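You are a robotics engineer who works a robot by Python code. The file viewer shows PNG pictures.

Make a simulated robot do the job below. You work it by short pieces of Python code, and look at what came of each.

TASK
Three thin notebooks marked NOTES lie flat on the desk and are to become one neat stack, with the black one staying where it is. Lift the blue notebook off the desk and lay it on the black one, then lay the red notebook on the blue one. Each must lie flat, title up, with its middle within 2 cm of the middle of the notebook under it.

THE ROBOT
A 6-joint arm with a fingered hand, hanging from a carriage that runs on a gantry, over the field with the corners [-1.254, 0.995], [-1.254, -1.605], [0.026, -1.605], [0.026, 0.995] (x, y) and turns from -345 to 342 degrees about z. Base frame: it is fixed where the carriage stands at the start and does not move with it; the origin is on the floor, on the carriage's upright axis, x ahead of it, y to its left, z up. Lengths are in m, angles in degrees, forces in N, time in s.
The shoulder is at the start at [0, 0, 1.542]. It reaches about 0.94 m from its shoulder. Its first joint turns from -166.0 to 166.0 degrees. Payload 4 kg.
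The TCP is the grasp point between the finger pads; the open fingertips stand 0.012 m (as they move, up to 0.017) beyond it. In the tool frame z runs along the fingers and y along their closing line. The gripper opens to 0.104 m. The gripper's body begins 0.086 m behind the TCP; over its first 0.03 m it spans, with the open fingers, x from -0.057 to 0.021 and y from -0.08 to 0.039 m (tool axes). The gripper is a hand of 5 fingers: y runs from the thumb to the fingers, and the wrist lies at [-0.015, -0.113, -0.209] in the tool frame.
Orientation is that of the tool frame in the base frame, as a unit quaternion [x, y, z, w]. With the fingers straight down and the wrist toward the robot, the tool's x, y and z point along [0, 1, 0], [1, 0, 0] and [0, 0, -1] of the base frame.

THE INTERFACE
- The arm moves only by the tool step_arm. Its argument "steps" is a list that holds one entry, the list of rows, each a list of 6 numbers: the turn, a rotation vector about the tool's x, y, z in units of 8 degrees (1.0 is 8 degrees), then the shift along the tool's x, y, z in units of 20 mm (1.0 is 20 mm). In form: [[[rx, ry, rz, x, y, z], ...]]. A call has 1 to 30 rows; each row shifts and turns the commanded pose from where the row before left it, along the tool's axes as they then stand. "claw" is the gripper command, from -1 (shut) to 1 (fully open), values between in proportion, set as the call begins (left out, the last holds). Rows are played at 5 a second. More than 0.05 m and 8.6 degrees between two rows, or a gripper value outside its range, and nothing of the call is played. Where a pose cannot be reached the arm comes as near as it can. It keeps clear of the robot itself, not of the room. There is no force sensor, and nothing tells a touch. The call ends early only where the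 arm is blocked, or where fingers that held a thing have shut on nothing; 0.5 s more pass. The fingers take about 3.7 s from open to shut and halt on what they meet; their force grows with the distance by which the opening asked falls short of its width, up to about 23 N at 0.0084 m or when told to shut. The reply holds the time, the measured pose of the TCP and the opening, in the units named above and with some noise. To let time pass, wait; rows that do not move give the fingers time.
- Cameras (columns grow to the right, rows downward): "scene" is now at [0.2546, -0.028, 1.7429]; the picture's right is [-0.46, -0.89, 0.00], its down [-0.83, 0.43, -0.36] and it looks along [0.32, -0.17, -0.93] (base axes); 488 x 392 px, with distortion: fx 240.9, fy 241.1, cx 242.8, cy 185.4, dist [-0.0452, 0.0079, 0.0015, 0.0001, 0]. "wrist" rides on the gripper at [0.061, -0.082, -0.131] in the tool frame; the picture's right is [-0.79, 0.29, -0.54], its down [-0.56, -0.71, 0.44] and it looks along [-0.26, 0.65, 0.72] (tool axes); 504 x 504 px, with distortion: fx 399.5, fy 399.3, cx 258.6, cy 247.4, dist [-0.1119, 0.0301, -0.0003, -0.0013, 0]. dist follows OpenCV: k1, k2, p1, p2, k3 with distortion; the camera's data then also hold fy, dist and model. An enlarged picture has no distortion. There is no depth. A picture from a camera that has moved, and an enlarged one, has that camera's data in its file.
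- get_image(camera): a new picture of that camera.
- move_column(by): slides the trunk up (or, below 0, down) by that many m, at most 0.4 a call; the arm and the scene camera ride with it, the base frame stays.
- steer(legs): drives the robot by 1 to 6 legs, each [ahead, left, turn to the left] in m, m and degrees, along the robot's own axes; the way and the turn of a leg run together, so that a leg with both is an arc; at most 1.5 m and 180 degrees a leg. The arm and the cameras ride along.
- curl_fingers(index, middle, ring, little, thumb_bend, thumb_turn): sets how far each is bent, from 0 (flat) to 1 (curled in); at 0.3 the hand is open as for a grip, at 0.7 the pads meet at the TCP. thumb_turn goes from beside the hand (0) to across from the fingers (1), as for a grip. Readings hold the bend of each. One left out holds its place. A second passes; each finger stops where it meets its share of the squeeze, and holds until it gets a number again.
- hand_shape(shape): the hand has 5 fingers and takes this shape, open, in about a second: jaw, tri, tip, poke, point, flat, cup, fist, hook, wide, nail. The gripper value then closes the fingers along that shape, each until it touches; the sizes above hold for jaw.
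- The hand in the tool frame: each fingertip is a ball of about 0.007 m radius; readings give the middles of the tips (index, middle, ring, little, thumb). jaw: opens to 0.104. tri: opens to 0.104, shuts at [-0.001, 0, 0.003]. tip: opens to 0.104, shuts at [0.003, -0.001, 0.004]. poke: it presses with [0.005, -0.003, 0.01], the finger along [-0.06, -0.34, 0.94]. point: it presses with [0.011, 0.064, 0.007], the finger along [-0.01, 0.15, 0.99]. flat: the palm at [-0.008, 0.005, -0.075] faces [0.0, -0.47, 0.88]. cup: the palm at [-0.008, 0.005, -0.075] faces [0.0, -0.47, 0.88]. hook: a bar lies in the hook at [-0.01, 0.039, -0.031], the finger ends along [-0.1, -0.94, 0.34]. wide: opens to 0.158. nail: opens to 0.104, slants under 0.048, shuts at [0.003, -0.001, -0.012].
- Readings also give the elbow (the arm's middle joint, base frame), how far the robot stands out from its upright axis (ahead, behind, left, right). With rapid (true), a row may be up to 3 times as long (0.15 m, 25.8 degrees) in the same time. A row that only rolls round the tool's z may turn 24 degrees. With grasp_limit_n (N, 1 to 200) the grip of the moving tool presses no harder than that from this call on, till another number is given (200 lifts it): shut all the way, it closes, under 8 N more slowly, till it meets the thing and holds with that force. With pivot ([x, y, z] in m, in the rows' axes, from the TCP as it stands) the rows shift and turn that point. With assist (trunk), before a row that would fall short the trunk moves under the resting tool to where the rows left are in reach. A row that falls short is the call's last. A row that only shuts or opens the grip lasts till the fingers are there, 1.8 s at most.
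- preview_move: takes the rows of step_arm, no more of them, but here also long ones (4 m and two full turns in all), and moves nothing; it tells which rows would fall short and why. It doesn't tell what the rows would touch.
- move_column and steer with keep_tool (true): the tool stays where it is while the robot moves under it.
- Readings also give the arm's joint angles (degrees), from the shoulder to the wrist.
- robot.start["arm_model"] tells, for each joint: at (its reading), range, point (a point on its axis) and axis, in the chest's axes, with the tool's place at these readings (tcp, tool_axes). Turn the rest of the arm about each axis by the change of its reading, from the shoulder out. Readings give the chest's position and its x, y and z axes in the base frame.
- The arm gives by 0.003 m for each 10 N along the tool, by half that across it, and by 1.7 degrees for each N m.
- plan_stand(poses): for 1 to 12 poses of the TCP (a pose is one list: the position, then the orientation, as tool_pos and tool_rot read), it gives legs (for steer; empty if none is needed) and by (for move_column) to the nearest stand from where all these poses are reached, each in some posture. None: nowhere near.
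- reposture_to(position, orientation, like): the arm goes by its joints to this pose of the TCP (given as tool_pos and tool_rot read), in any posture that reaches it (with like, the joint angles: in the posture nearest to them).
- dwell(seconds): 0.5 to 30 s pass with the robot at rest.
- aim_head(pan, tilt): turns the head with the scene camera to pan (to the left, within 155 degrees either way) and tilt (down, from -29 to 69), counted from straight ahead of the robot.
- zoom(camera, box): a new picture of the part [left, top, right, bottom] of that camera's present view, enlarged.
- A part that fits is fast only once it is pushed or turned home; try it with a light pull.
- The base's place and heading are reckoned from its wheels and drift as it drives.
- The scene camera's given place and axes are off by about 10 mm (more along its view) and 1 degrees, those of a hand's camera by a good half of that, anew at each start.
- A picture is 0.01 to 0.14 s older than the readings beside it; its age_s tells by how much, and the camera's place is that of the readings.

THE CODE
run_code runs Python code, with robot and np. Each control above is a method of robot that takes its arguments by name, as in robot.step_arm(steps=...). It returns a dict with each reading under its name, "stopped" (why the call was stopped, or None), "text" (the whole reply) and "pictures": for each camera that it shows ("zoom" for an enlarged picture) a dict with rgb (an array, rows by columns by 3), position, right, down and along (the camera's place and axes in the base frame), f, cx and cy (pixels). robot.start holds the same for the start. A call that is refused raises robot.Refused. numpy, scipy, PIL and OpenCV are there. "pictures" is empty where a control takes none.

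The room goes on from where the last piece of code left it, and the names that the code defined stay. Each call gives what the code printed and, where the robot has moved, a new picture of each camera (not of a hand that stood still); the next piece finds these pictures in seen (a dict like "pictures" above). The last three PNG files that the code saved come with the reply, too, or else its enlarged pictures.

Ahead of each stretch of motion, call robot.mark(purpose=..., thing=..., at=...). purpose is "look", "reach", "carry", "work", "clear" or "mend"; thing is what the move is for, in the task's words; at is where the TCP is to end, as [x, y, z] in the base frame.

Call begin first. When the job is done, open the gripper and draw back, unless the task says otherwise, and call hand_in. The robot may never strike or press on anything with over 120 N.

Request:
begin()

```text
The code runs in /workdir/runs/start0.
time_s: 0.0
tool_pos: [0.2778, -0.3455, 0.9635]
tool_rot: [0.708, 0.706, -0.001, 0.0]
gripper_width: 0.1039
shape: jaw
bend: [0.3, 0.3, 0.3, 0.3, 0.3, 0.98]
fingertips: [[0.0109, 0.0576, 0.0026], [-0.0097, 0.0591, 0.0045], [-0.0311, 0.0596, 0.0001], [-0.0554, 0.0545, -0.0184], [-0.0003, -0.0592, 0.0016]]
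joint angles: [76.8, 14.5, 0.0, 80.8, -83.6, -53.9, 8.6]
elbow: [0.0321, -0.1264, 1.1864]
trunk travel left (down, up): [-0.492, 0.106]
robot x, y, heading: [0.0019, -0.0011, 0.0]
stands out: [0.354, 0.094, 0.094, 0.414]
chest position: [-0.0005, -0.001, 1.5421]
chest axes: [[1.0, 0.0, 0.0], [0.0, 1.0, 0.0], [0.0, 0.0, 1.0]]
head pan, tilt: [-27.2, 68.8]
at 0 s; pictures: scene, wrist
```

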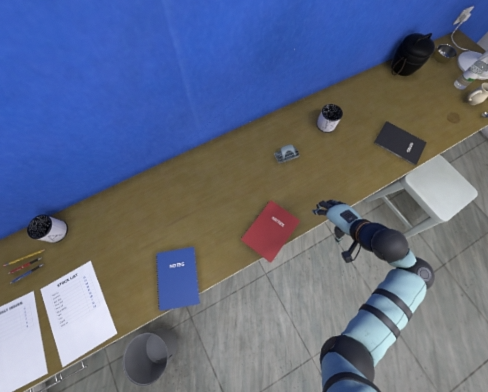

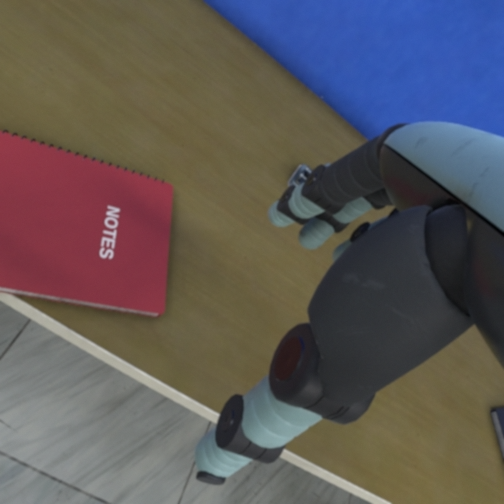

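```python
import json
s=robot.start
for k,v in s.items():
    if k not in('pictures','text'): print(k,v)
for c,p in s['pictures'].items():
    print(c,{k:v for k,v in p.items() if k!='rgb'})
from PIL import Image
Image.fromarray(s['pictures']['scene']['rgb']).resize((1464,1176),Image.LANCZOS).save('scene.png')
```

```text
stopped None
time_s 0.0
tool_pos [0.2778, -0.3455, 0.9635]
tool_rot [0.708, 0.706, -0.001, 0.0]
gripper_width 0.1039
shape jaw
bend [0.3, 0.3, 0.3, 0.3, 0.3, 0.98]
fingertips [[0.0109, 0.0576, 0.0026], [-0.0097, 0.0591, 0.0045], [-0.0311, 0.0596, 0.0001], [-0.0554, 0.0545, -0.0184], [-0.0003, -0.0592, 0.0016]]
joint angles [76.8, 14.5, 0.0, 80.8, -83.6, -53.9, 8.6]
elbow [0.0321, -0.1264, 1.1864]
trunk travel left (down, up) [-0.492, 0.106]
robot x, y, heading [0.0019, -0.0011, 0.0]
stands out [0.354, 0.094, 0.094, 0.414]
chest position [-0.0005, -0.001, 1.5421]
chest axes [[1.0, 0.0, 0.0], [0.0, 1.0, 0.0], [0.0, 0.0, 1.0]]
head pan, tilt [-27.2, 68.8]
arm_model {'at': [76.77, 14.54, 0.0, 80.75, -83.65, -53.9, 8.63], 'range': [[-164.0, 164.0], [-66.0, 124.0], [0.0, 0.0], [2.0, 147.0], [-84.0, 84.0], [-115.0, 115.0], [-172.0, 172.0]], 'point': [[0.0, 0.0, 0.1028], [0.0, 0.0, 0.0], [0.0065, -0.0276, -0.1091], [0.0299, -0.1272, -0.3544], [0.0867, -0.369, -0.3691], [0.1643, -0.3596, -0.3683], [0.2065, -0.3597, -0.4242]], 'axis': [[0.0, 0.0, -1.0], [-0.9735, -0.2288, 0.0], [0.0, 0.0, 0.0], [-0.9735, -0.2288, 0.0], [0.0211, -0.0899, -0.9957], [0.1188, -0.9887, 0.0917], [0.602, -0.0018, -0.7985]], 'slides': [False, False, False, False, False, False, False], 'tcp': [0.2779, -0.345, -0.5775], 'tool_axes': [[0.001, 1.0, -0.0014], [1.0, -0.001, 0.0002], [0.0002, -0.0014, -1.0]]}
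scene {'position': array([ 0.2546, -0.028 ,  1.7429]), 'right': array([-0.4574, -0.8893,  0.    ]), 'down': array([-0.8288,  0.4263, -0.3624]), 'along': array([ 0.3222, -0.1657, -0.932 ]), 'f': 240.9, 'cx': 242.8, 'cy': 185.4, 'fy': 241.1, 'dist': array([-0.0452,  0.0079,  0.0015,  0.0001,  0.    ]), 'model': 'radial', 'age_s': 0.103}
wrist {'position': array([ 0.197, -0.283,  1.097]), 'right': array([ 0.2872, -0.7874,  0.5456]), 'down': array([-0.7061, -0.5588, -0.4349]), 'along': array([ 0.6472, -0.2603, -0.7165]), 'f': 399.5, 'cx': 258.6, 'cy': 247.4, 'fy': 399.3, 'dist': array([-0.1119,  0.0301, -0.0003, -0.0013,  0.    ]), 'model': 'radial', 'age_s': 0.083}
at 0 s; pictures: scene.png
```

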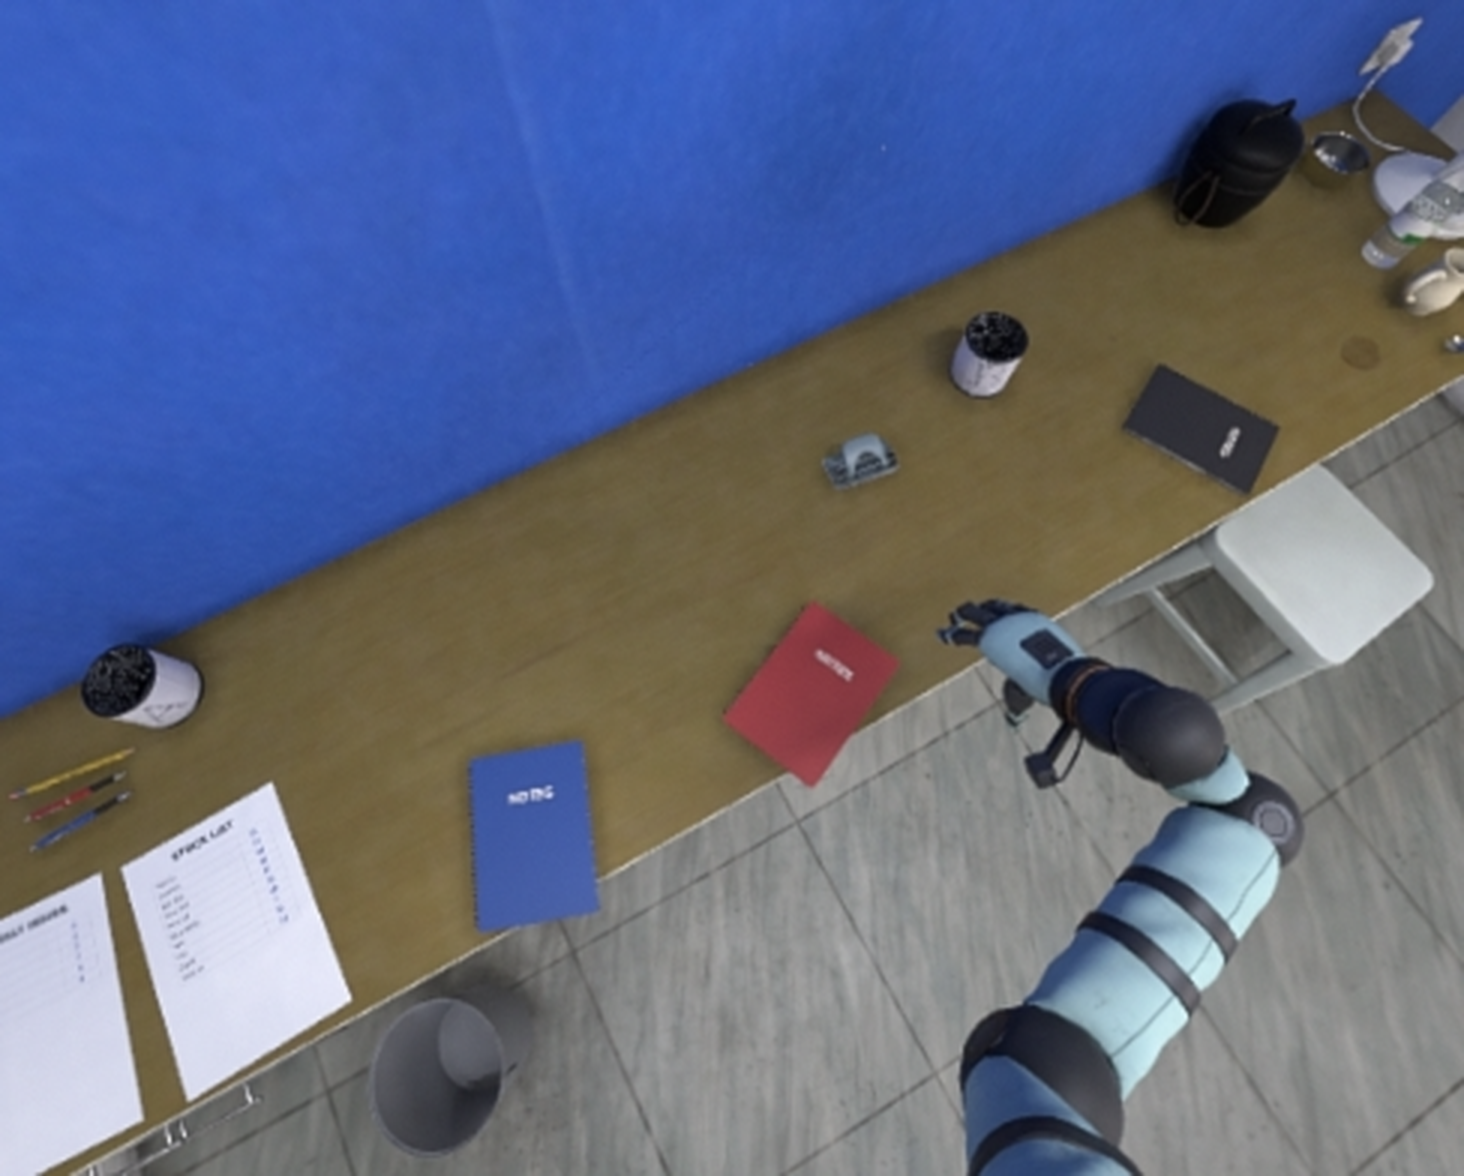

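```python
Z={}
Z['blue']=robot.zoom(camera='scene',box=[138,238,218,318])['pictures']['zoom']
Z['red']=robot.zoom(camera='scene',box=[230,190,310,270])['pictures']['zoom']
Z['black']=robot.zoom(camera='scene',box=[360,103,440,183])['pictures']['zoom']
for c,p in Z.items():
    print(c,p['rgb'].shape,{k:v for k,v in p.items() if k!='rgb'})
```

```text
blue (392, 488, 3) {'position': array([ 0.2546, -0.028 ,  1.7429]), 'right': array([-0.4574, -0.8893,  0.    ]), 'down': array([-0.8288,  0.4263, -0.3624]), 'along': array([ 0.3222, -0.1657, -0.932 ]), 'f': 1147.4, 'cx': 557.6, 'cy': -250.8, 'age_s': 0.103}
red (392, 488, 3) {'position': array([ 0.2546, -0.028 ,  1.7429]), 'right': array([-0.4574, -0.8893,  0.    ]), 'down': array([-0.8288,  0.4263, -0.3624]), 'along': array([ 0.3222, -0.1657, -0.932 ]), 'f': 1171.8, 'cx': 110.4, 'cy': -22.3, 'age_s': 0.103}
black (392, 488, 3) {'position': array([ 0.2546, -0.028 ,  1.7429]), 'right': array([-0.4574, -0.8893,  0.    ]), 'down': array([-0.8288,  0.4263, -0.3624]), 'along': array([ 0.3222, -0.1657, -0.932 ]), 'f': 1137.6, 'cx': -517.0, 'cy': 403.5, 'age_s': 0.103}
at 0 s; pictures: 002_zoom.png, 003_zoom.png, 004_zoom.png
```

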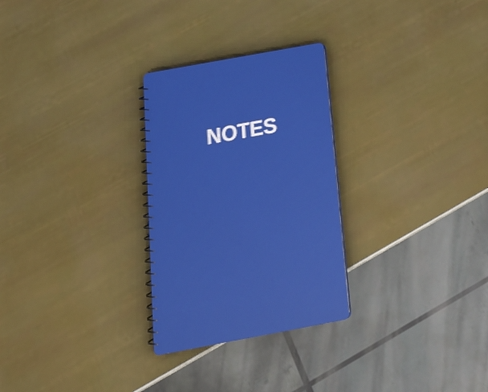

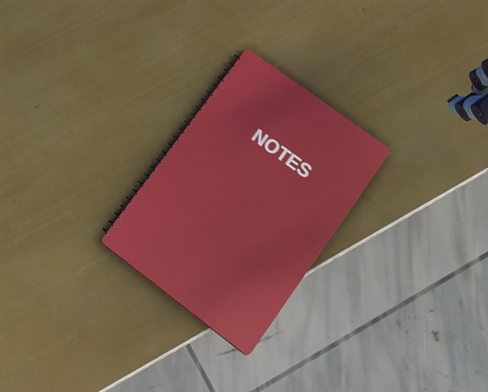

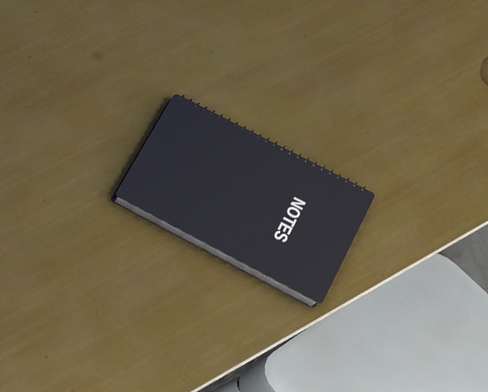

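```python
Z['wred']=robot.zoom(camera='wrist',box=[0,120,230,350])['pictures']['zoom']
Z['wred2']=robot.zoom(camera='wrist',box=[100,260,190,350])['pictures']['zoom']
Z['wedge']=robot.zoom(camera='wrist',box=[0,270,100,370])['pictures']['zoom']
for c in ['wred','wred2','wedge']:
    p=Z[c];print(c,p['rgb'].shape,{k:v for k,v in p.items() if k!='rgb'})
```

```text
wred (504, 504, 3) {'position': array([ 0.197, -0.283,  1.097]), 'right': array([ 0.2872, -0.7874,  0.5456]), 'down': array([-0.7061, -0.5588, -0.4349]), 'along': array([ 0.6472, -0.2603, -0.7165]), 'f': 824.9, 'cx': 563.0, 'cy': 279.1, 'age_s': 0.083}
wred2 (504, 504, 3) {'position': array([ 0.197, -0.283,  1.097]), 'right': array([ 0.2872, -0.7874,  0.5456]), 'down': array([-0.7061, -0.5588, -0.4349]), 'along': array([ 0.6472, -0.2603, -0.7165]), 'f': 2153.8, 'cx': 874.8, 'cy': -65.7, 'age_s': 0.083}
wedge (504, 504, 3) {'position': array([ 0.197, -0.283,  1.097]), 'right': array([ 0.2872, -0.7874,  0.5456]), 'down': array([-0.7061, -0.5588, -0.4349]), 'along': array([ 0.6472, -0.2603, -0.7165]), 'f': 1807.5, 'cx': 1233.3, 'cy': -93.2, 'age_s': 0.083}
at 0 s; pictures: 005_zoom.png, 006_zoom.png, 007_zoom.png
```

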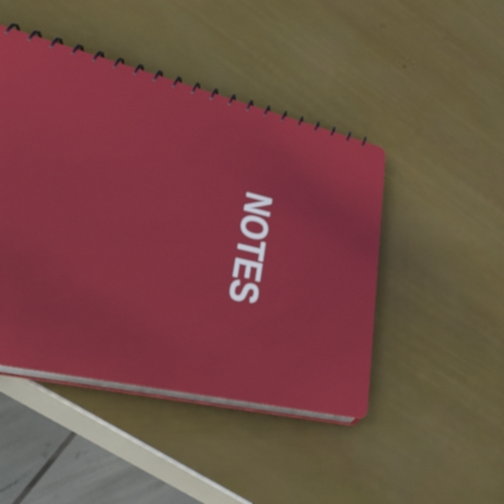

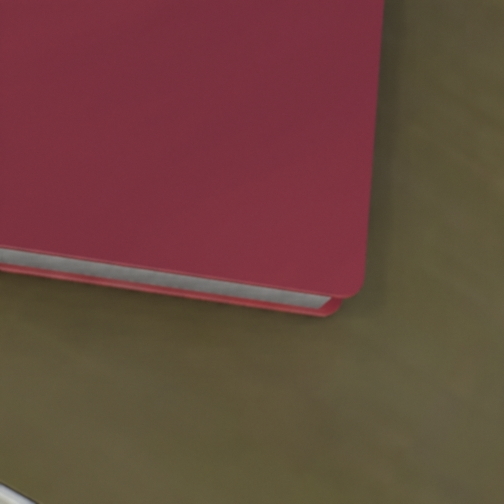

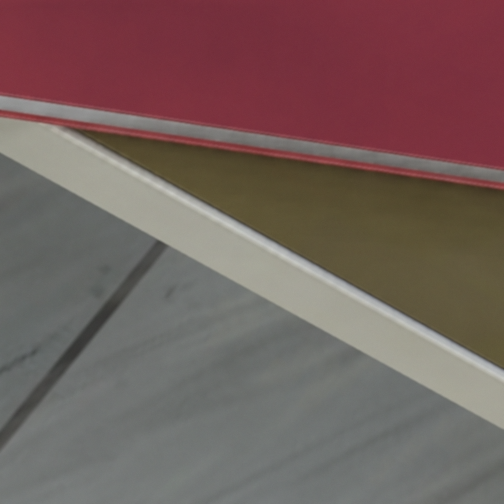

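```python
import cv2
from scipy.spatial.transform import Rotation as R
np.set_printoptions(precision=4,suppress=True)
def ray(p,u,v):
    if 'dist' in p:
        K=np.array([[p['f'],0,p['cx']],[0,p.get('fy',p['f']),p['cy']],[0,0,1]])
        x,y=cv2.undistortPoints(np.array([[[u,v]]],float),K,np.array(p['dist'],float)).ravel()
    else:
        x=(u-p['cx'])/p['f'];y=(v-p['cy'])/p['f']
    d=x*np.array(p['right'])+y*np.array(p['down'])+np.array(p['along'])
    return np.array(p['position']),d/np.linalg.norm(d)
def onz(p,u,v,z):
    o,d=ray(p,u,v);return o+d*(z-o[2])/d[2]
def tri(*obs):
    A=np.zeros((3,3));b=np.zeros(3);rs=[ray(*o) for o in obs]
    for o,d in rs:
        M=np.eye(3)-np.outer(d,d);A+=M;b+=M@o
    X=np.linalg.solve(A,b)
    return X,[round(float(np.linalg.norm(np.cross(X-o,d))),4) for o,d in rs]
def proj(p,X):
    X=np.atleast_2d(X)-np.array(p['position'])
    c=np.c_[X@np.array(p['right']),X@np.array(p['down']),X@np.array(p['along'])]
    K=np.array([[p['f'],0,p['cx']],[0,p.get('fy',p['f']),p['cy']],[0,0,1]])
    return cv2.projectPoints(c,np.zeros(3),np.zeros(3),K,np.array(p.get('dist',np.zeros(5)),float))[0].reshape(-1,2)
print(tri((Z['red'],246,48),(Z['wred'],386,148)))
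print(tri((Z['red'],391,150),(Z['wred'],367,419)))
print(tri((Z['red'],258,129),(Z['wred'],272,197)))
print(tri((Z['red'],305,275),(Z['wedge'],52,123)))
for z in (0.74,0.75,0.76,0.77):
  print(z)
  for n,cs in dict(red=[(246,48),(391,150),(247,357),(101,240)],blue=[(144,73),(324,42),(350,318),(155,356)],black=[(175,94),(375,193),(321,304),(115,195)]).items():
    P=np.array([onz(Z[n],u,v,z) for u,v in cs])
    print(n,P[:,:2].ravel(),np.linalg.norm(P-np.roll(P,-1,0),axis=1))
```

```text
(array([ 0.4776, -0.2783,  0.7853]), [0.0064, 0.0064])
(array([ 0.3425, -0.3334,  0.8021]), [0.0037, 0.0037])
(array([ 0.4118, -0.2513,  0.7887]), [0.0069, 0.0069])
(array([ 0.2947, -0.2258,  0.7834]), [0.0083, 0.0083])
0.74
red [ 0.4855 -0.2836  0.347  -0.3496  0.2552 -0.1536  0.3935 -0.0905] [0.1534 0.2165 0.152  0.2138]
blue [0.5001 0.2388 0.4541 0.0935 0.2493 0.1583 0.2942 0.3038] [0.1524 0.2149 0.1523 0.2159]
black [ 0.5789 -1.0179  0.3902 -1.1201  0.3189 -0.9839  0.5095 -0.883 ] [0.2146 0.1537 0.2156 0.1518]
0.75
red [ 0.4832 -0.281   0.3461 -0.3464  0.2552 -0.1523  0.3921 -0.0899] [0.1519 0.2143 0.1505 0.2117]
blue [0.4977 0.2362 0.4521 0.0923 0.2493 0.1565 0.2938 0.3005] [0.1509 0.2127 0.1508 0.2138]
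black [ 0.5756 -1.0081  0.3888 -1.1092  0.3183 -0.9743  0.507  -0.8744] [0.2124 0.1522 0.2135 0.1503]
0.76
red [ 0.4809 -0.2785  0.3452 -0.3432  0.2552 -0.1511  0.3908 -0.0893] [0.1503 0.2122 0.149  0.2096]
blue [0.4952 0.2335 0.4502 0.0911 0.2494 0.1546 0.2934 0.2972] [0.1494 0.2106 0.1492 0.2116]
black [ 0.5724 -0.9982  0.3875 -1.0983  0.3177 -0.9648  0.5044 -0.8659] [0.2103 0.1507 0.2113 0.1487]
0.77
red [ 0.4786 -0.2759  0.3443 -0.34    0.2552 -0.1498  0.3894 -0.0886] [0.1488 0.21   0.1475 0.2074]
blue [0.4928 0.2308 0.4482 0.0899 0.2494 0.1528 0.293  0.2939] [0.1478 0.2084 0.1477 0.2095]
black [ 0.5692 -0.9883  0.3861 -1.0875  0.317  -0.9553  0.5019 -0.8574] [0.2082 0.1491 0.2092 0.1472]
at 0 s; pictures: none, as the robot has not moved
```

```python
Z['hand']=robot.zoom(camera='scene',box=[300,185,380,265])['pictures']['zoom']
Z['wfing']=robot.zoom(camera='wrist',box=[250,110,420,280])['pictures']['zoom']
Z['wthumb']=robot.zoom(camera='wrist',box=[170,310,360,500])['pictures']['zoom']
# thickness of red
p=Z['wred2']
for zt in (0.765,0.785):
    a=onz(p,0,247,zt);b=onz(p,330,295,zt)
    n=np.cross(b-a,[0,0,1]);n/=np.linalg.norm(n)
    for uv in [(0,272),(310,315)]:
        o,d=ray(p,*uv);X=o+d*((a-o)@n)/(d@n);print('red t',zt-X[2])
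    p2=Z['black']
    a=onz(p2,117,196,zt);b=onz(p2,318,302,zt)
    n=np.cross(b-a,[0,0,1]);n/=np.linalg.norm(n)
    for uv in [(114,202),(312,307)]:
        o,d=ray(p2,*uv);X=o+d*((a-o)@n)/(d@n);print('black t',zt-X[2])
```

```text
red t 0.010748784781978382
red t 0.010579222830891744
black t 0.009404643764537535
black t 0.009754265429254505
red t 0.010101267626437371
red t 0.009941920250717495
black t 0.009212300094131098
black t 0.00955477130042226
at 0 s; pictures: 008_zoom.png, 009_zoom.png, 010_zoom.png
```

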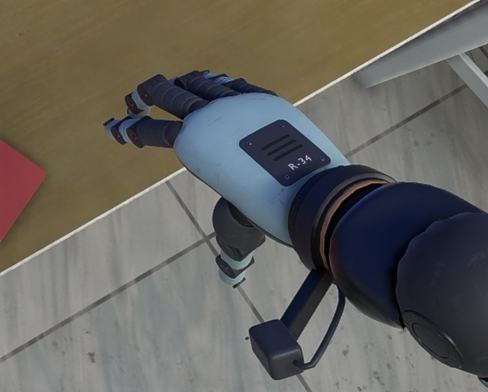

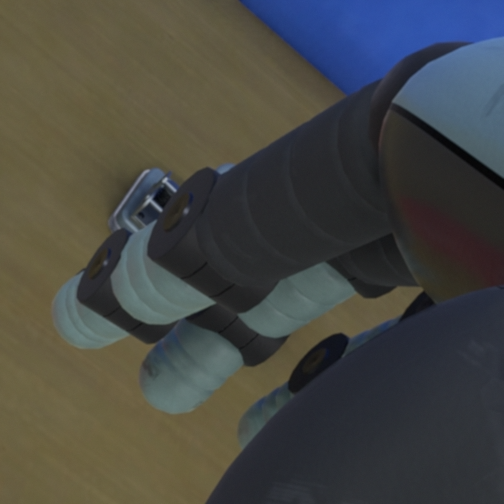

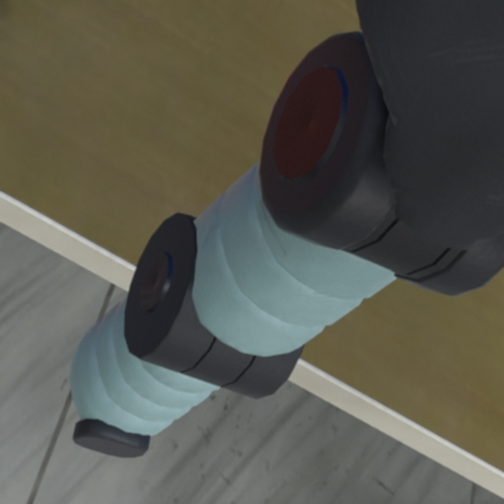

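```python
P0=np.array(s['tool_pos']);R0=R.from_quat(s['tool_rot']).as_matrix()
tips=np.array(s['fingertips'])
for n in ['wfing','wthumb','hand']:
    print(n,proj(Z[n],P0+tips@R0.T).round(1).tolist())
def onx(p,u,v,x):
    o,d=ray(p,u,v);o=R0.T@(o-P0);d=R0.T@d
    return o+d*(x-o[0])/d[0]
for nm,uv in dict(tip=(85,310),dip=(130,285),pip=(215,240),mcp=(450,140)).items(): print('index',nm,onx(Z['wfing'],*uv,0.011))
for nm,uv in dict(tip=(178,374),dip=(235,330)).items(): print('middle',nm,onx(Z['wfing'],*uv,-0.01))
for nm,uv in dict(tip=(125,375),ip=(215,305),mcp=(390,165)).items(): print('thumb',nm,onx(Z['wthumb'],*uv,0.0))
for nm,a,b in [('itip',('wfing',85,310),(111,128)),('idip',('wfing',130,285),(121,129)),('ipip',('wfing',215,240),(138,130)),('ttip',('wthumb',125,375),(229,277)),('tip',('wthumb',215,305),(232,264)),('tmcp',('wthumb',390,165),(237,241))]:
    X,e=tri((Z[a[0]],a[1],a[2]),(Z['hand'],*b));print(nm,R0.T@(X-P0),e)
```

```text
wfing [[60.2, 353.1], [144.9, 417.4], [248.9, 470.1], [419.0, 525.5], [-139.2, 1116.8]]
wthumb [[264.7, -202.9], [337.8, -147.5], [427.4, -102.0], [574.0, -54.3], [92.8, 455.4]]
hand [[109.2, 125.8], [132.1, 111.7], [159.3, 95.9], [201.4, 79.0], [220.8, 270.2]]
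index tip [ 0.011   0.0662 -0.0012]
index dip [ 0.011   0.061  -0.0162]
index pip [ 0.011   0.0523 -0.0397]
index mcp [ 0.011   0.0312 -0.0832]
middle tip [-0.01    0.0664 -0.0022]
middle dip [-0.01    0.0674 -0.0173]
thumb tip [ 0.     -0.0496 -0.0003]
thumb ip [ 0.     -0.0422 -0.0187]
thumb mcp [ 0.     -0.0298 -0.0484]
itip [ 0.0157  0.0542 -0.0117] [0.0006, 0.0006]
idip [ 0.0157  0.0491 -0.0259] [0.0005, 0.0005]
ipip [ 0.0153  0.0414 -0.0474] [0.0001, 0.0001]
ttip [ 0.0218 -0.0622 -0.0524] [0.0022, 0.0022]
tip [ 0.0182 -0.0559 -0.0578] [0.0027, 0.0027]
tmcp [ 0.014  -0.0448 -0.0725] [0.0032, 0.0032]
at 0 s; pictures: none, as the robot has not moved
```

```python
from scipy.optimize import least_squares
am=s['arm_model'];Q0=np.array(am['at']);RG=np.array(am['range']);PT=np.array(am['point']);AX=np.array(am['axis'])
JI=[0,1,3,4,5,6]
def fk(q,pts=False):
    Rm=np.eye(3);t=np.zeros(3);out=[]
    for i in JI:
        out.append(Rm@PT[i]+t)
        Ri=R.from_rotvec(AX[i]/np.linalg.norm(AX[i])*np.radians(q[i]-Q0[i])).as_matrix()
        t=t+Rm@(PT[i]-Ri@PT[i]);Rm=Rm@Ri
    p=Rm@np.array(am['tcp'])+t;Rt=Rm@np.array(am['tool_axes']).T
    return (p,Rt,np.array(out)) if pts else (p,Rt)
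def ik(p,Rt,chest,q0,head=0):
    Rz=R.from_euler('z',head,degrees=True).as_matrix()
    pl=Rz.T@(np.array(p)-chest);Rl=Rz.T@Rt
    def f(x):
        q=np.zeros(7);q[JI]=x;a,b=fk(q)
        return np.r_[(a-pl),0.3*R.from_matrix(b@Rl.T).as_rotvec()]
    x0=np.clip(np.array(q0,float)[JI],RG[JI,0]+.01,RG[JI,1]-.01)
    r=least_squares(f,x0,bounds=(RG[JI,0],RG[JI,1]),x_scale=50,max_nfev=60)
    q=np.zeros(7);q[JI]=r.x
    return q,np.linalg.norm(r.fun)
def RF(head,pitch,roll=0):
    # fingers below, thumb on top; z heading 'head', pitched down by 'pitch'
    B=np.array([[0,-1,0],[0,0,-1],[1,0,0]],float).T
    return R.from_euler('ZYX',[head,pitch,roll],degrees=True).as_matrix()@B
def allik(p,Rt,chest,head=0,n=12):
    rng=np.random.default_rng(0);sol=[]
    for k in range(n):
        q,e=ik(p,Rt,chest,rng.uniform(RG[:,0],RG[:,1])*0.8,head)
        if e<1e-3 and not any(np.abs(q-u).max()<3 for u in sol): sol.append(q)
    return sol
for ch in [(0,0,1.542),(0,0.5,1.542),(-0.1,0.55,1.45),(-0.25,0.5,1.45),(0,-0.2,1.542),(-0.25,-0.2,1.45)]:
    print(ch)
    for q in allik([0.268,0.17,0.76],RF(-10,0),np.array(ch)): print('   ',q.round(0),(fk(q,1)[2][2]+ch).round(2))
```

```text
(0, 0, 1.542)
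(0, 0.5, 1.542)
(-0.1, 0.55, 1.45)
    [ 72.  27.   0.  12. -45.  -5. 136.] [-0.04  0.36  1.13]
(-0.25, 0.5, 1.45)
(0, -0.2, 1.542)
(-0.25, -0.2, 1.45)
at 0 s; pictures: none, as the robot has not moved
```

```python
import time
def marg(q): return min(np.minimum(q-RG[:,0],RG[:,1]-q)[JI])
t0=time.time()
for ch in [(0,0.55,1.3),(-0.1,0.55,1.3),(-0.2,0.5,1.3),(0,-0.2,1.3),(-0.1,-0.2,1.3),(-0.2,-0.15,1.3),(-0.2,0,1.3),(0,0,1.3)]:
    print('blue pick',ch)
    for q in allik([0.268,0.17,0.76],RF(-10,0),np.array(ch),n=8): print('   ',q.round(0),round(marg(q)),(fk(q,1)[2][2]+ch).round(2))
for ch in [(0,-0.8,1.3),(-0.1,-0.9,1.3),(0,-1.1,1.3),(-0.1,-1.3,1.3),(0,-1.55,1.3)]:
  for pit in (12,55):
    print('place',ch,pit)
    for q in allik([0.39,-1.07,0.79],RF(36,pit),np.array(ch),n=8): print('   ',q.round(0),round(marg(q)),(fk(q,1)[2][2]+ch).round(2))
print(time.time()-t0)
```

```text
blue pick (0, 0.55, 1.3)
blue pick (-0.1, 0.55, 1.3)
blue pick (-0.2, 0.5, 1.3)
blue pick (0, -0.2, 1.3)
blue pick (-0.1, -0.2, 1.3)
    [ -78.   27.    0.   48.   77.  -35. -161.] 7 [-0.06 -0.    0.98]
blue pick (-0.2, -0.15, 1.3)
    [ -63.   24.    0.   53.   65.  -32. -166.] 6 [-0.12  0.02  0.97]
blue pick (-0.2, 0, 1.3)
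blue pick (0, 0, 1.3)
place (0, -0.8, 1.3) 12
place (0, -0.8, 1.3) 55
    [  38.   15.    0.   95.   -5. -111.  111.] 4 [ 0.11 -0.88  0.95]
place (-0.1, -0.9, 1.3) 12
place (-0.1, -0.9, 1.3) 55
    [  22.   21.    0.   87.   -5. -109.  127.] 6 [ 0.06 -0.96  0.96]
place (0, -1.1, 1.3) 12
place (0, -1.1, 1.3) 55
place (-0.1, -1.3, 1.3) 12
place (-0.1, -1.3, 1.3) 55
    [ -26.   25.    0.   81.   -1. -108.  171.] 1 [ 0.07 -1.22  0.97]
place (0, -1.55, 1.3) 12
place (0, -1.55, 1.3) 55
    [ -54.   40.    0.   55.    5.  -97. -168.] 4 [ 0.16 -1.33  1.04]
    [ -47.   48.    0.   40.  -55.  -90. -114.] 25 [ 0.21 -1.33  1.08]
3.4431891441345215
at 0 s; pictures: none, as the robot has not moved
```

```python
t0=time.time()
def scan(pit,sign,zs=(1.15,1.3,1.45)):
    for z in zs:
        print('pitch',pit,'sign',sign,'chest z',z,' cols dy=',list(np.round(np.arange(-0.7,0.71,0.1),1)))
        for dx in (0,-0.1,-0.2,-0.3,-0.4,-0.5,-0.6,-0.7):
            row=[]
            for dy in np.arange(-0.7,0.71,0.1):
                ch=np.array([dx,dy,z]);best=-1
                q1=-np.degrees(np.arctan2(-dy,-dx-0.2))
                for q5 in (-50,50):
                    q,e=ik([0,0,0.77],RF(0,pit),ch,[q1,30,0,60,q5,-40-pit,sign*140])
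                    if e<1e-3: best=max(best,marg(q))
                row.append('  .' if best<0 else '%3d'%best)
            print('%5.1f'%dx,' '.join(row))
scan(0,1);print(time.time()-t0)
```

```text
pitch 0 sign 1 chest z 1.15  cols dy= [np.float64(-0.7), np.float64(-0.6), np.float64(-0.5), np.float64(-0.4), np.float64(-0.3), np.float64(-0.2), np.float64(-0.1), np.float64(-0.0), np.float64(0.1), np.float64(0.2), np.float64(0.3), np.float64(0.4), np.float64(0.5), np.float64(0.6), np.float64(0.7)]
  0.0   .   .   .   .   .   .   .   .   .   .   .   .   .   .   .
 -0.1   .   .   .   .   .   .   .   .   .   .   .   .   .   .   .
 -0.2   .   .   .   .   .   .   .   .   .   .   .   .   .   .   .
 -0.3   .   .   .   .   .   .   .   .   .   .   .   .   .   7   .
 -0.4   .   .   .   .   .   .   1   1   .   .   .   .   .   .   .
 -0.5   .   .   .   9   6   9  23   .   .   .   .   .   .   .   .
 -0.6   .   .   .   .   9  14  10   .   .   .   .   .   3   .   .
 -0.7   .   .   .   .   .   1   0   .   .   .   .   .   .   .   .
pitch 0 sign 1 chest z 1.3  cols dy= [np.float64(-0.7), np.float64(-0.6), np.float64(-0.5), np.float64(-0.4), np.float64(-0.3), np.float64(-0.2), np.float64(-0.1), np.float64(-0.0), np.float64(0.1), np.float64(0.2), np.float64(0.3), np.float64(0.4), np.float64(0.5), np.float64(0.6), np.float64(0.7)]
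  0.0   .   .   .   .   .   .   .   .   .   .   .   .   .   .   .
 -0.1   .   .   .   .   .   .   .   .   .   .   .   .   .   .   .
 -0.2   .   .   .   .   .   .   2   .   .   .   .   .   3   .   .
 -0.3   .   .   .   .   .   .   4   .   1   .   .   0  11   .   .
 -0.4   .   .   .   .   .   .   .   .   .   .   .   0  18   .   .
 -0.5   .   .   .   .   .   .   .   .   .   .   .   3   .   .   .
 -0.6   .   .   .   .   .   .   .   .   .   .   .   9   .   .   .
 -0.7   .   .   .   .   .   .   .   .   .   .   .   .   .   .   .
pitch 0 sign 1 chest z 1.45  cols dy= [np.float64(-0.7), np.float64(-0.6), np.float64(-0.5), np.float64(-0.4), np.float64(-0.3), np.float64(-0.2), np.float64(-0.1), np.float64(-0.0), np.float64(0.1), np.float64(0.2), np.float64(0.3), np.float64(0.4), np.float64(0.5), np.float64(0.6), np.float64(0.7)]
  0.0   .   .   .   .   .   .   .   .   .   .   .   .   .   .   .
 -0.1   .   .   .   .   .   .   .   .   .   .   5   .   .   .   .
 -0.2   .   .   .   .  17  16  21   0   .   0   9   .   .   .   .
 -0.3   .   .   .   .   .   .   .   .  28  21  21   .   .   .   .
 -0.4   .   .   .   .   .   .   .   .   8  18  27   .   .   .   .
 -0.5   .   .   .   .   .   .   .   .   2  12   .   .   .   .   .
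 -0.6   .   .   .   .   .   .   .   .   0   .   .   .   .   .   .
 -0.7   .   .   .   .   .   .   .   .   .   .   .   .   .   .   .
16.07110095024109
at 0 s; pictures: none, as the robot has not moved
```

```python
t0=time.time()
res=[]
for z in (1.38,1.42,1.46,1.5):
    for dx in (-0.2,-0.3,-0.4,-0.5):
        for dy in (-0.4,-0.3,-0.2,-0.1,0.1,0.2,0.3,0.4):
            ch=np.array([dx,dy,z])
            for q in allik([0,0,0.76],RF(0,3),ch,n=6):
                ms=[marg(q)];qq=q;qs=[q]
                for pit,zz in((3,0.83),(15,0.80),(35,0.79),(55,0.78)):
                    qq,e=ik([0,0,zz],RF(0,pit),ch,qq);ms.append(marg(qq) if e<1e-3 else -1);qs.append(qq)
                res.append((min(ms),ch,ms,q,qq))
res.sort(key=lambda r:-r[0])
for r in res[:25]: print(r[1],np.round(r[2]),r[3].round(0),r[4].round(0))
print(time.time()-t0)
```

```text
[-0.3 -0.2  1.5] [30. 21. 24. 19. 35.] [ -81.    3.    0.   38.   54.  -20. -128.] [ -37.    0.    0.   77.   -6.  -79. -137.]
[-0.3  0.2  1.5] [31. 22. 23. 17. 30.] [ 80.  -2.   0.  45. -53. -20. 130.] [ 33.  -2.   0.  80.   6. -79. 142.]
[-0.3  -0.3   1.46] [27. 15. 18. 15. 31.] [ -84.   16.    0.   32.   57.  -25. -132.] [ -47.   10.    0.   72.  -13.  -84. -120.]
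[-0.3   0.3   1.46] [26. 14. 17. 13. 30.] [ 84.   9.   0.  42. -58. -27. 135.] [ 43.   6.   0.  77.  15. -85. 122.]
[-0.4 -0.2  1.5] [26. 17. 15. 12. 25.] [ -58.   12.    0.   28.   41.   -6. -140.] [ -29.   15.    0.   59.   -4.  -75. -147.]
[-0.4   0.3   1.46] [30. 13. 13. 11. 35.] [ 65.  16.   0.  33. -46. -16. 142.] [ 36.  19.   0.  59.   7. -80. 137.]
[-0.3 -0.1  1.5] [34. 26. 20. 11. 18.] [ -73.  -12.    0.   55.   50.  -17. -134.] [ -22.   -8.    0.   85.   -4.  -79. -154.]
[-0.4  0.2  1.5] [27. 15. 13. 10. 21.] [ 54.   6.   0.  38. -38.  -7. 145.] [ 26.  12.   0.  62.   4. -76. 151.]
[-0.3  -0.2   1.46] [25. 15. 15. 10. 29.] [ -82.   -3.    0.   57.   59.  -27. -139.] [ -34.   -1.    0.   86.  -17.  -86. -128.]
[-0.3   0.2   1.46] [26. 17. 15.  9. 29.] [ 81.  -8.   0.  62. -58. -27. 140.] [ 30.  -4.   0.  89.  17. -86. 133.]
[-0.3   0.4   1.42] [22. 11. 13.  8. 28.] [ 86.  26.   0.  24. -59. -27. 134.] [ 50.  19.   0.  67.  27. -87. 102.]
[-0.3  0.1  1.5] [35. 25. 16.  7. 11.] [ 67. -15.   0.  59. -47. -13. 137.] [ 16.  -9.   0.  87.   3. -79. 161.]
[-0.5  -0.3   1.42] [14.  7.  7.  9. 27.] [ -53.   32.    0.   16.   38.   -9. -147.] [ -33.   41.    0.   29.   -3.  -72. -144.]
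[-0.3  -0.1   1.46] [31. 19. 14.  6. 23.] [ -75.  -17.    0.   70.   53.  -23. -141.] [ -20.   -9.    0.   94.  -12.  -87. -149.]
[-0.5  -0.2   1.46] [18.  6.  6.  6. 19.] [ -42.   17.    0.   33.   31.   -8. -154.] [ -24.   31.    0.   40.   -3.  -73. -153.]
[-0.4  -0.2   1.46] [22. 10.  9.  6. 29.] [ -58.    3.    0.   52.   43.  -18. -150.] [ -28.   12.    0.   70.   -8.  -83. -143.]
[-0.4  -0.4   1.38] [18.  7.  7.  5. 30.] [ -72.   34.    0.   20.   52.  -22. -142.] [ -46.   34.    0.   49.  -16.  -85. -119.]
[-0.5   0.3   1.42] [18.  5.  5.  5. 27.] [ 51.  21.   0.  36. -38. -16. 154.] [ 30.  35.   0.  40.   4. -77. 145.]
[-0.4   0.2   1.46] [20.  9.  7.  4. 25.] [ 54.  -1.   0.  58. -40. -17. 152.] [ 25.  10.   0.  73.   8. -84. 147.]
[-0.4 -0.1  1.5] [18. 10.  7.  4. 11.] [ -40.   -3.    0.   51.   30.   -5. -154.] [ -17.    7.    0.   69.   -3.  -78. -161.]
[-0.5   0.2   1.46] [14.  4.  4.  3. 16.] [ 38.  12.   0.  41. -29.  -9. 158.] [ 21.  28.   0.  46.   3. -75. 156.]
[-0.3   0.1   1.46] [29. 19. 12.  3. 16.] [ 69. -21.   0.  73. -49. -20. 143.] [ 15. -11.   0.  95.   9. -87. 156.]
[-0.4  -0.3   1.42] [23.  7.  6.  3. 29.] [ -67.   14.    0.   45.   51.  -24. -149.] [ -37.   21.    0.   63.  -18.  -86. -125.]
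[-0.2 -0.2  1.5] [19.  2. 16. 31. 36.] [-110.    3.    0.   35.   65.  -37. -112.] [ -49.  -11.    0.   88.   -8.  -79. -123.]
[-0.5 -0.1  1.5] [11.  3.  2.  2.  7.] [ -26.   14.    0.   28.   20.    4. -161.] [ -13.   27.    0.   38.   -1.  -68. -165.]
23.5324490070343
at 0 s; pictures: none, as the robot has not moved
```

```python
def chain(poses,ch,q0,head=0):
    out=[];q=q0
    for p,Rt in poses:
        q,e=ik(p,Rt,np.array(ch),q,head);out.append((marg(q) if e<1e-3 else -1,q))
    return out
pb=[([0.205,0.18,0.765],RF(-10,0)),([0.268,0.17,0.755],RF(-10,0)),([0.268,0.17,0.82],RF(-10,0)),([0.268,0.17,0.82],RF(-10,-10)),([0.33,0.17,0.83],RF(10,0))]
pp=[([0.39,-1.07,0.83],RF(36,0)),([0.39,-1.07,0.80],RF(36,15)),([0.39,-1.07,0.79],RF(36,35)),([0.37,-1.09,0.78],RF(36,55))]
for z in (1.542,1.5):
  for x in (0,-0.04):
    for y in (0.26,0.30,0.34,0.38):
        o=chain(pb,(x,y,z),[80,-2,0,45,-53,-20,130]);print((x,y,z),[round(m) for m,q in o],o[1][1].round(0))
  for y in (-0.9,-1.0,-1.05,-1.1,-1.15,-1.2):
        o=chain(pp,(0.02,y,z),[40,-2,0,45,-53,-20,130]);print((0.02,y,z),[round(m) for m,q in o],o[1][1].round(0))
```

```text
(0, 0.26, 1.542) [-1, -1, 16, -1, 30] [164. -19.   0.  33. -41. -57.  52.]
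(0, 0.3, 1.542) [9, -1, 29, 16, 26] [ 86.   1.   0.  13. -51.   2. 110.]
(0, 0.34, 1.542) [14, -1, 28, 18, 24] [ 87.   5.   0.  13. -50.  -1. 112.]
(0, 0.38, 1.542) [-1, -1, -1, -1, -1] [ 87.   8.   0.  13. -49.  -3. 114.]
(-0.04, 0.26, 1.542) [-1, -1, 0, 9, -1] [164. -22.   0.  32. -39. -53.  49.]
(-0.04, 0.3, 1.542) [24, 5, -1, -1, -1] [ 60.   7.   0.   7. -41.  21. 127.]
(-0.04, 0.34, 1.542) [15, -1, 28, 27, 30] [ 67.   6.   0.  14. -43.  11. 127.]
(-0.04, 0.38, 1.542) [-1, -1, 31, 12, -1] [ 72.   9.   0.  14. -43.   6. 126.]
(0.02, -0.9, 1.542) [-1, 27, 44, 47] [ 60.  17.   0.  29. -51. -38. 120.]
(0.02, -1.0, 1.542) [21, 34, 33, 45] [ 48.   2.   0.  53. -50. -37. 133.]
(0.02, -1.05, 1.542) [23, 33, 27, 39] [ 39.  -4.   0.  59. -46. -34. 139.]
(0.02, -1.1, 1.542) [29, 27, 20, 29] [ 28.  -7.   0.  64. -40. -30. 145.]
(0.02, -1.15, 1.542) [28, 19, 13, 20] [ 13.  -9.   0.  67. -31. -26. 153.]
(0.02, -1.2, 1.542) [17, 10, 6, 11] [ -3. -10.   0.  68. -21. -23. 162.]
(0, 0.26, 1.5) [-1, 19, 10, -1, 26] [145. -24.   0.  49. -62. -50.  86.]
(0, 0.3, 1.5) [-1, -1, -1, -1, -1] [164. -26.   0.  51. -59. -63.  72.]
(0, 0.34, 1.5) [15, 30, 24, 13, 19] [ 89. -10.   0.  47. -54. -14. 126.]
(0, 0.38, 1.5) [18, 30, 23, 15, 17] [ 90.  -4.   0.  42. -54. -15. 126.]
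(-0.04, 0.26, 1.5) [-1, -1, 6, 6, -1] [164. -31.   0.  52. -50. -62.  63.]
(-0.04, 0.3, 1.5) [19, 26, 18, 31, 23] [ 58. -14.   0.  55. -36.   1. 146.]
(-0.04, 0.34, 1.5) [22, 32, 22, 27, 25] [ 68.  -9.   0.  49. -43.  -4. 140.]
(-0.04, 0.38, 1.5) [24, 36, 23, 25, 24] [ 74.  -3.   0.  43. -46.  -7. 136.]
(0.02, -0.9, 1.5) [13, 22, 34, 38] [ 61.  11.   0.  49. -62. -46. 134.]
(0.02, -1.0, 1.5) [13, 26, 25, 36] [ 50.  -2.   0.  66. -58. -44. 143.]
(0.02, -1.05, 1.5) [17, 25, 20, 36] [ 41.  -7.   0.  72. -52. -41. 147.]
(0.02, -1.1, 1.5) [24, 20, 15, 31] [ 29. -11.   0.  76. -45. -37. 152.]
(0.02, -1.15, 1.5) [20, 14, 9, 21] [ 14. -13.   0.  79. -35. -34. 158.]
(0.02, -1.2, 1.5) [12, 7, 3, 12] [ -2. -14.   0.  80. -23. -31. 165.]
at 0 s; pictures: none, as the robot has not moved
```

```python
Z['paper']=robot.zoom(camera='scene',box=[25,255,140,370])['pictures']['zoom']
LOG=[]
def rd(r):
    return {k:r[k] for k in ['time_s','tool_pos','tool_rot','gripper_width','bend','fingertips','joint angles','robot x, y, heading','chest position','chest axes','stopped','head pan, tilt'] if k in r}
def show(r):
    d=rd(r);print({k:d[k] for k in d if k not in('chest axes',)})
LOG.append(dict(r=rd(s),pics=dict(Z,scene=s['pictures']['scene'],wrist=s['pictures']['wrist'])))
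robot.mark(purpose='reach',thing='blue notebook',at=[0.268,0.17,0.76])
r=robot.steer(legs=[[-0.05,0.37,0]]);show(r)
r=robot.move_column(by=-0.05);show(r)
```

```text
{'time_s': 2.5, 'tool_pos': [0.2274, 0.0223, 0.9636], 'tool_rot': [0.709, 0.705, -0.001, 0.001], 'gripper_width': 0.1039, 'bend': [0.3, 0.3, 0.3, 0.3, 0.3, 0.98], 'fingertips': [[0.0109, 0.0576, 0.0026], [-0.0097, 0.0591, 0.0045], [-0.0311, 0.0596, 0.0001], [-0.0554, 0.0545, -0.0184], [-0.0003, -0.0592, 0.0016]], 'joint angles': [76.8, 14.5, 0.0, 80.8, -83.6, -53.9, 8.6], 'robot x, y, heading': [-0.0463, 0.3663, -0.4], 'chest position': [-0.0481, 0.3685, 1.5422], 'stopped': None, 'head pan, tilt': [-27.2, 68.8]}
{'time_s': 3.6, 'tool_pos': [0.227, 0.0224, 0.9147], 'tool_rot': [0.709, 0.705, -0.001, 0.001], 'gripper_width': 0.1039, 'bend': [0.3, 0.3, 0.3, 0.3, 0.3, 0.98], 'fingertips': [[0.0109, 0.0576, 0.0026], [-0.0097, 0.0591, 0.0045], [-0.0311, 0.0596, 0.0001], [-0.0554, 0.0545, -0.0184], [-0.0003, -0.0592, 0.0016]], 'joint angles': [76.8, 14.6, 0.0, 80.8, -83.8, -53.9, 8.8], 'robot x, y, heading': [-0.0513, 0.3665, -0.3], 'chest position': [-0.0492, 0.3685, 1.49], 'stopped': None, 'head pan, tilt': [-27.2, 68.8]}
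at 4 s; pictures: scene, wrist, 011_zoom.png
```

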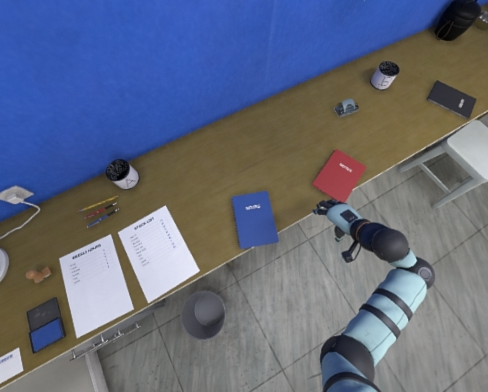

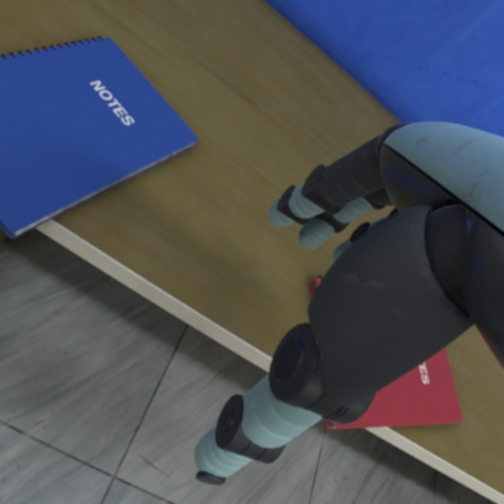

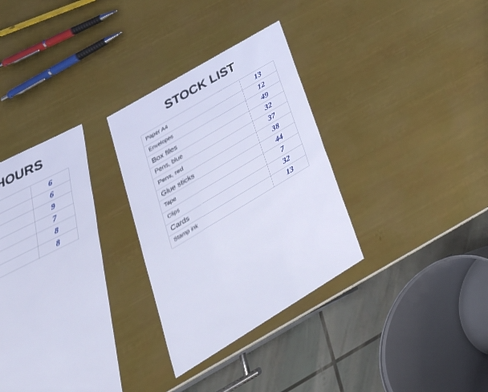

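```python
def zm(cam,c,size):
    W,H=(488,392) if cam=='scene' else (504,504)
    w=size*W/H;h=size
    l=int(np.clip(c[0]-w/2,0,W-w));t=int(np.clip(c[1]-h/2,0,H-h))
    return robot.zoom(camera=cam,box=[l,t,int(l+w),int(t+h)])['pictures']['zoom']
Z1=dict(scene=seen['scene'],wrist=seen['wrist'])
Z1['black']=zm('scene',(452,100),66)
Z1['red']=zm('scene',(339,176),70)
Z1['blue']=zm('scene',(255,220),74)
Z1['paper']=zm('scene',(159,254),110)
Z1['wblue']=zm('wrist',(110,138),220)
Z1['wred']=zm('wrist',(390,360),190)
for c,p in Z1.items(): print(c,{k:v for k,v in p.items() if k!='rgb'})
LOG.append(dict(r=rd(r),pics=Z1))
def sheet(ps,name,cols=3):
    ims=[p['rgb'] if isinstance(p,dict) else p for p in ps]
    H=max(i.shape[0] for i in ims);W=max(i.shape[1] for i in ims);rows=(len(ims)+cols-1)//cols
    o=np.zeros((rows*H,min(cols,len(ims))*W,3),np.uint8)
    for k,i in enumerate(ims): o[(k//cols)*H:(k//cols)*H+i.shape[0],(k%cols)*W:(k%cols)*W+i.shape[1]]=i
    Image.fromarray(o).save(name)
sheet([Z1[k] for k in['blue','red','black','paper','wblue','wred']],'s1.png')
```

```text
scene {'position': array([0.2056, 0.3387, 1.6927]), 'right': array([-0.463 , -0.8864,  0.    ]), 'down': array([-0.8261,  0.4315, -0.3624]), 'along': array([ 0.3212, -0.1678, -0.932 ]), 'f': 240.9, 'cx': 242.8, 'cy': 185.4, 'fy': 241.1, 'dist': array([-0.0452,  0.0079,  0.0015,  0.0001,  0.    ]), 'model': 'radial', 'age_s': 0.097}
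wrist {'position': array([0.1462, 0.0835, 1.0459]), 'right': array([ 0.2822, -0.7896,  0.545 ]), 'down': array([-0.7103, -0.5538, -0.4346]), 'along': array([ 0.6449, -0.2645, -0.717 ]), 'f': 399.5, 'cx': 258.6, 'cy': 247.4, 'fy': 399.3, 'dist': array([-0.1119,  0.0301, -0.0003, -0.0013,  0.    ]), 'model': 'radial', 'age_s': 0.11}
black {'position': array([0.2056, 0.3387, 1.6927]), 'right': array([-0.463 , -0.8864,  0.    ]), 'down': array([-0.8261,  0.4315, -0.3624]), 'along': array([ 0.3212, -0.1678, -0.932 ]), 'f': 1292.9, 'cx': -890.0, 'cy': 675.1, 'age_s': 0.097}
red {'position': array([0.2056, 0.3387, 1.6927]), 'right': array([-0.463 , -0.8864,  0.    ]), 'down': array([-0.8261,  0.4315, -0.3624]), 'along': array([ 0.3212, -0.1678, -0.932 ]), 'f': 1317.6, 'cx': -286.0, 'cy': 248.7, 'age_s': 0.097}
blue {'position': array([0.2056, 0.3387, 1.6927]), 'right': array([-0.463 , -0.8864,  0.    ]), 'down': array([-0.8261,  0.4315, -0.3624]), 'along': array([ 0.3212, -0.1678, -0.932 ]), 'f': 1270.8, 'cx': 184.5, 'cy': 12.7, 'age_s': 0.097}
paper {'position': array([0.2056, 0.3387, 1.6927]), 'right': array([-0.463 , -0.8864,  0.    ]), 'down': array([-0.8261,  0.4315, -0.3624]), 'along': array([ 0.3212, -0.1678, -0.932 ]), 'f': 835.8, 'cx': 545.2, 'cy': -47.4, 'age_s': 0.097}
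wblue {'position': array([0.1462, 0.0835, 1.0459]), 'right': array([ 0.2822, -0.7896,  0.545 ]), 'down': array([-0.7103, -0.5538, -0.4346]), 'along': array([ 0.6449, -0.2645, -0.717 ]), 'f': 842.4, 'cx': 585.2, 'cy': 500.0, 'age_s': 0.11}
wred {'position': array([0.1462, 0.0835, 1.0459]), 'right': array([ 0.2822, -0.7896,  0.545 ]), 'down': array([-0.7103, -0.5538, -0.4346]), 'along': array([ 0.6449, -0.2645, -0.717 ]), 'f': 978.5, 'cx': -89.3, 'cy': -41.6, 'age_s': 0.11}
at 4 s; pictures: s1.png
```

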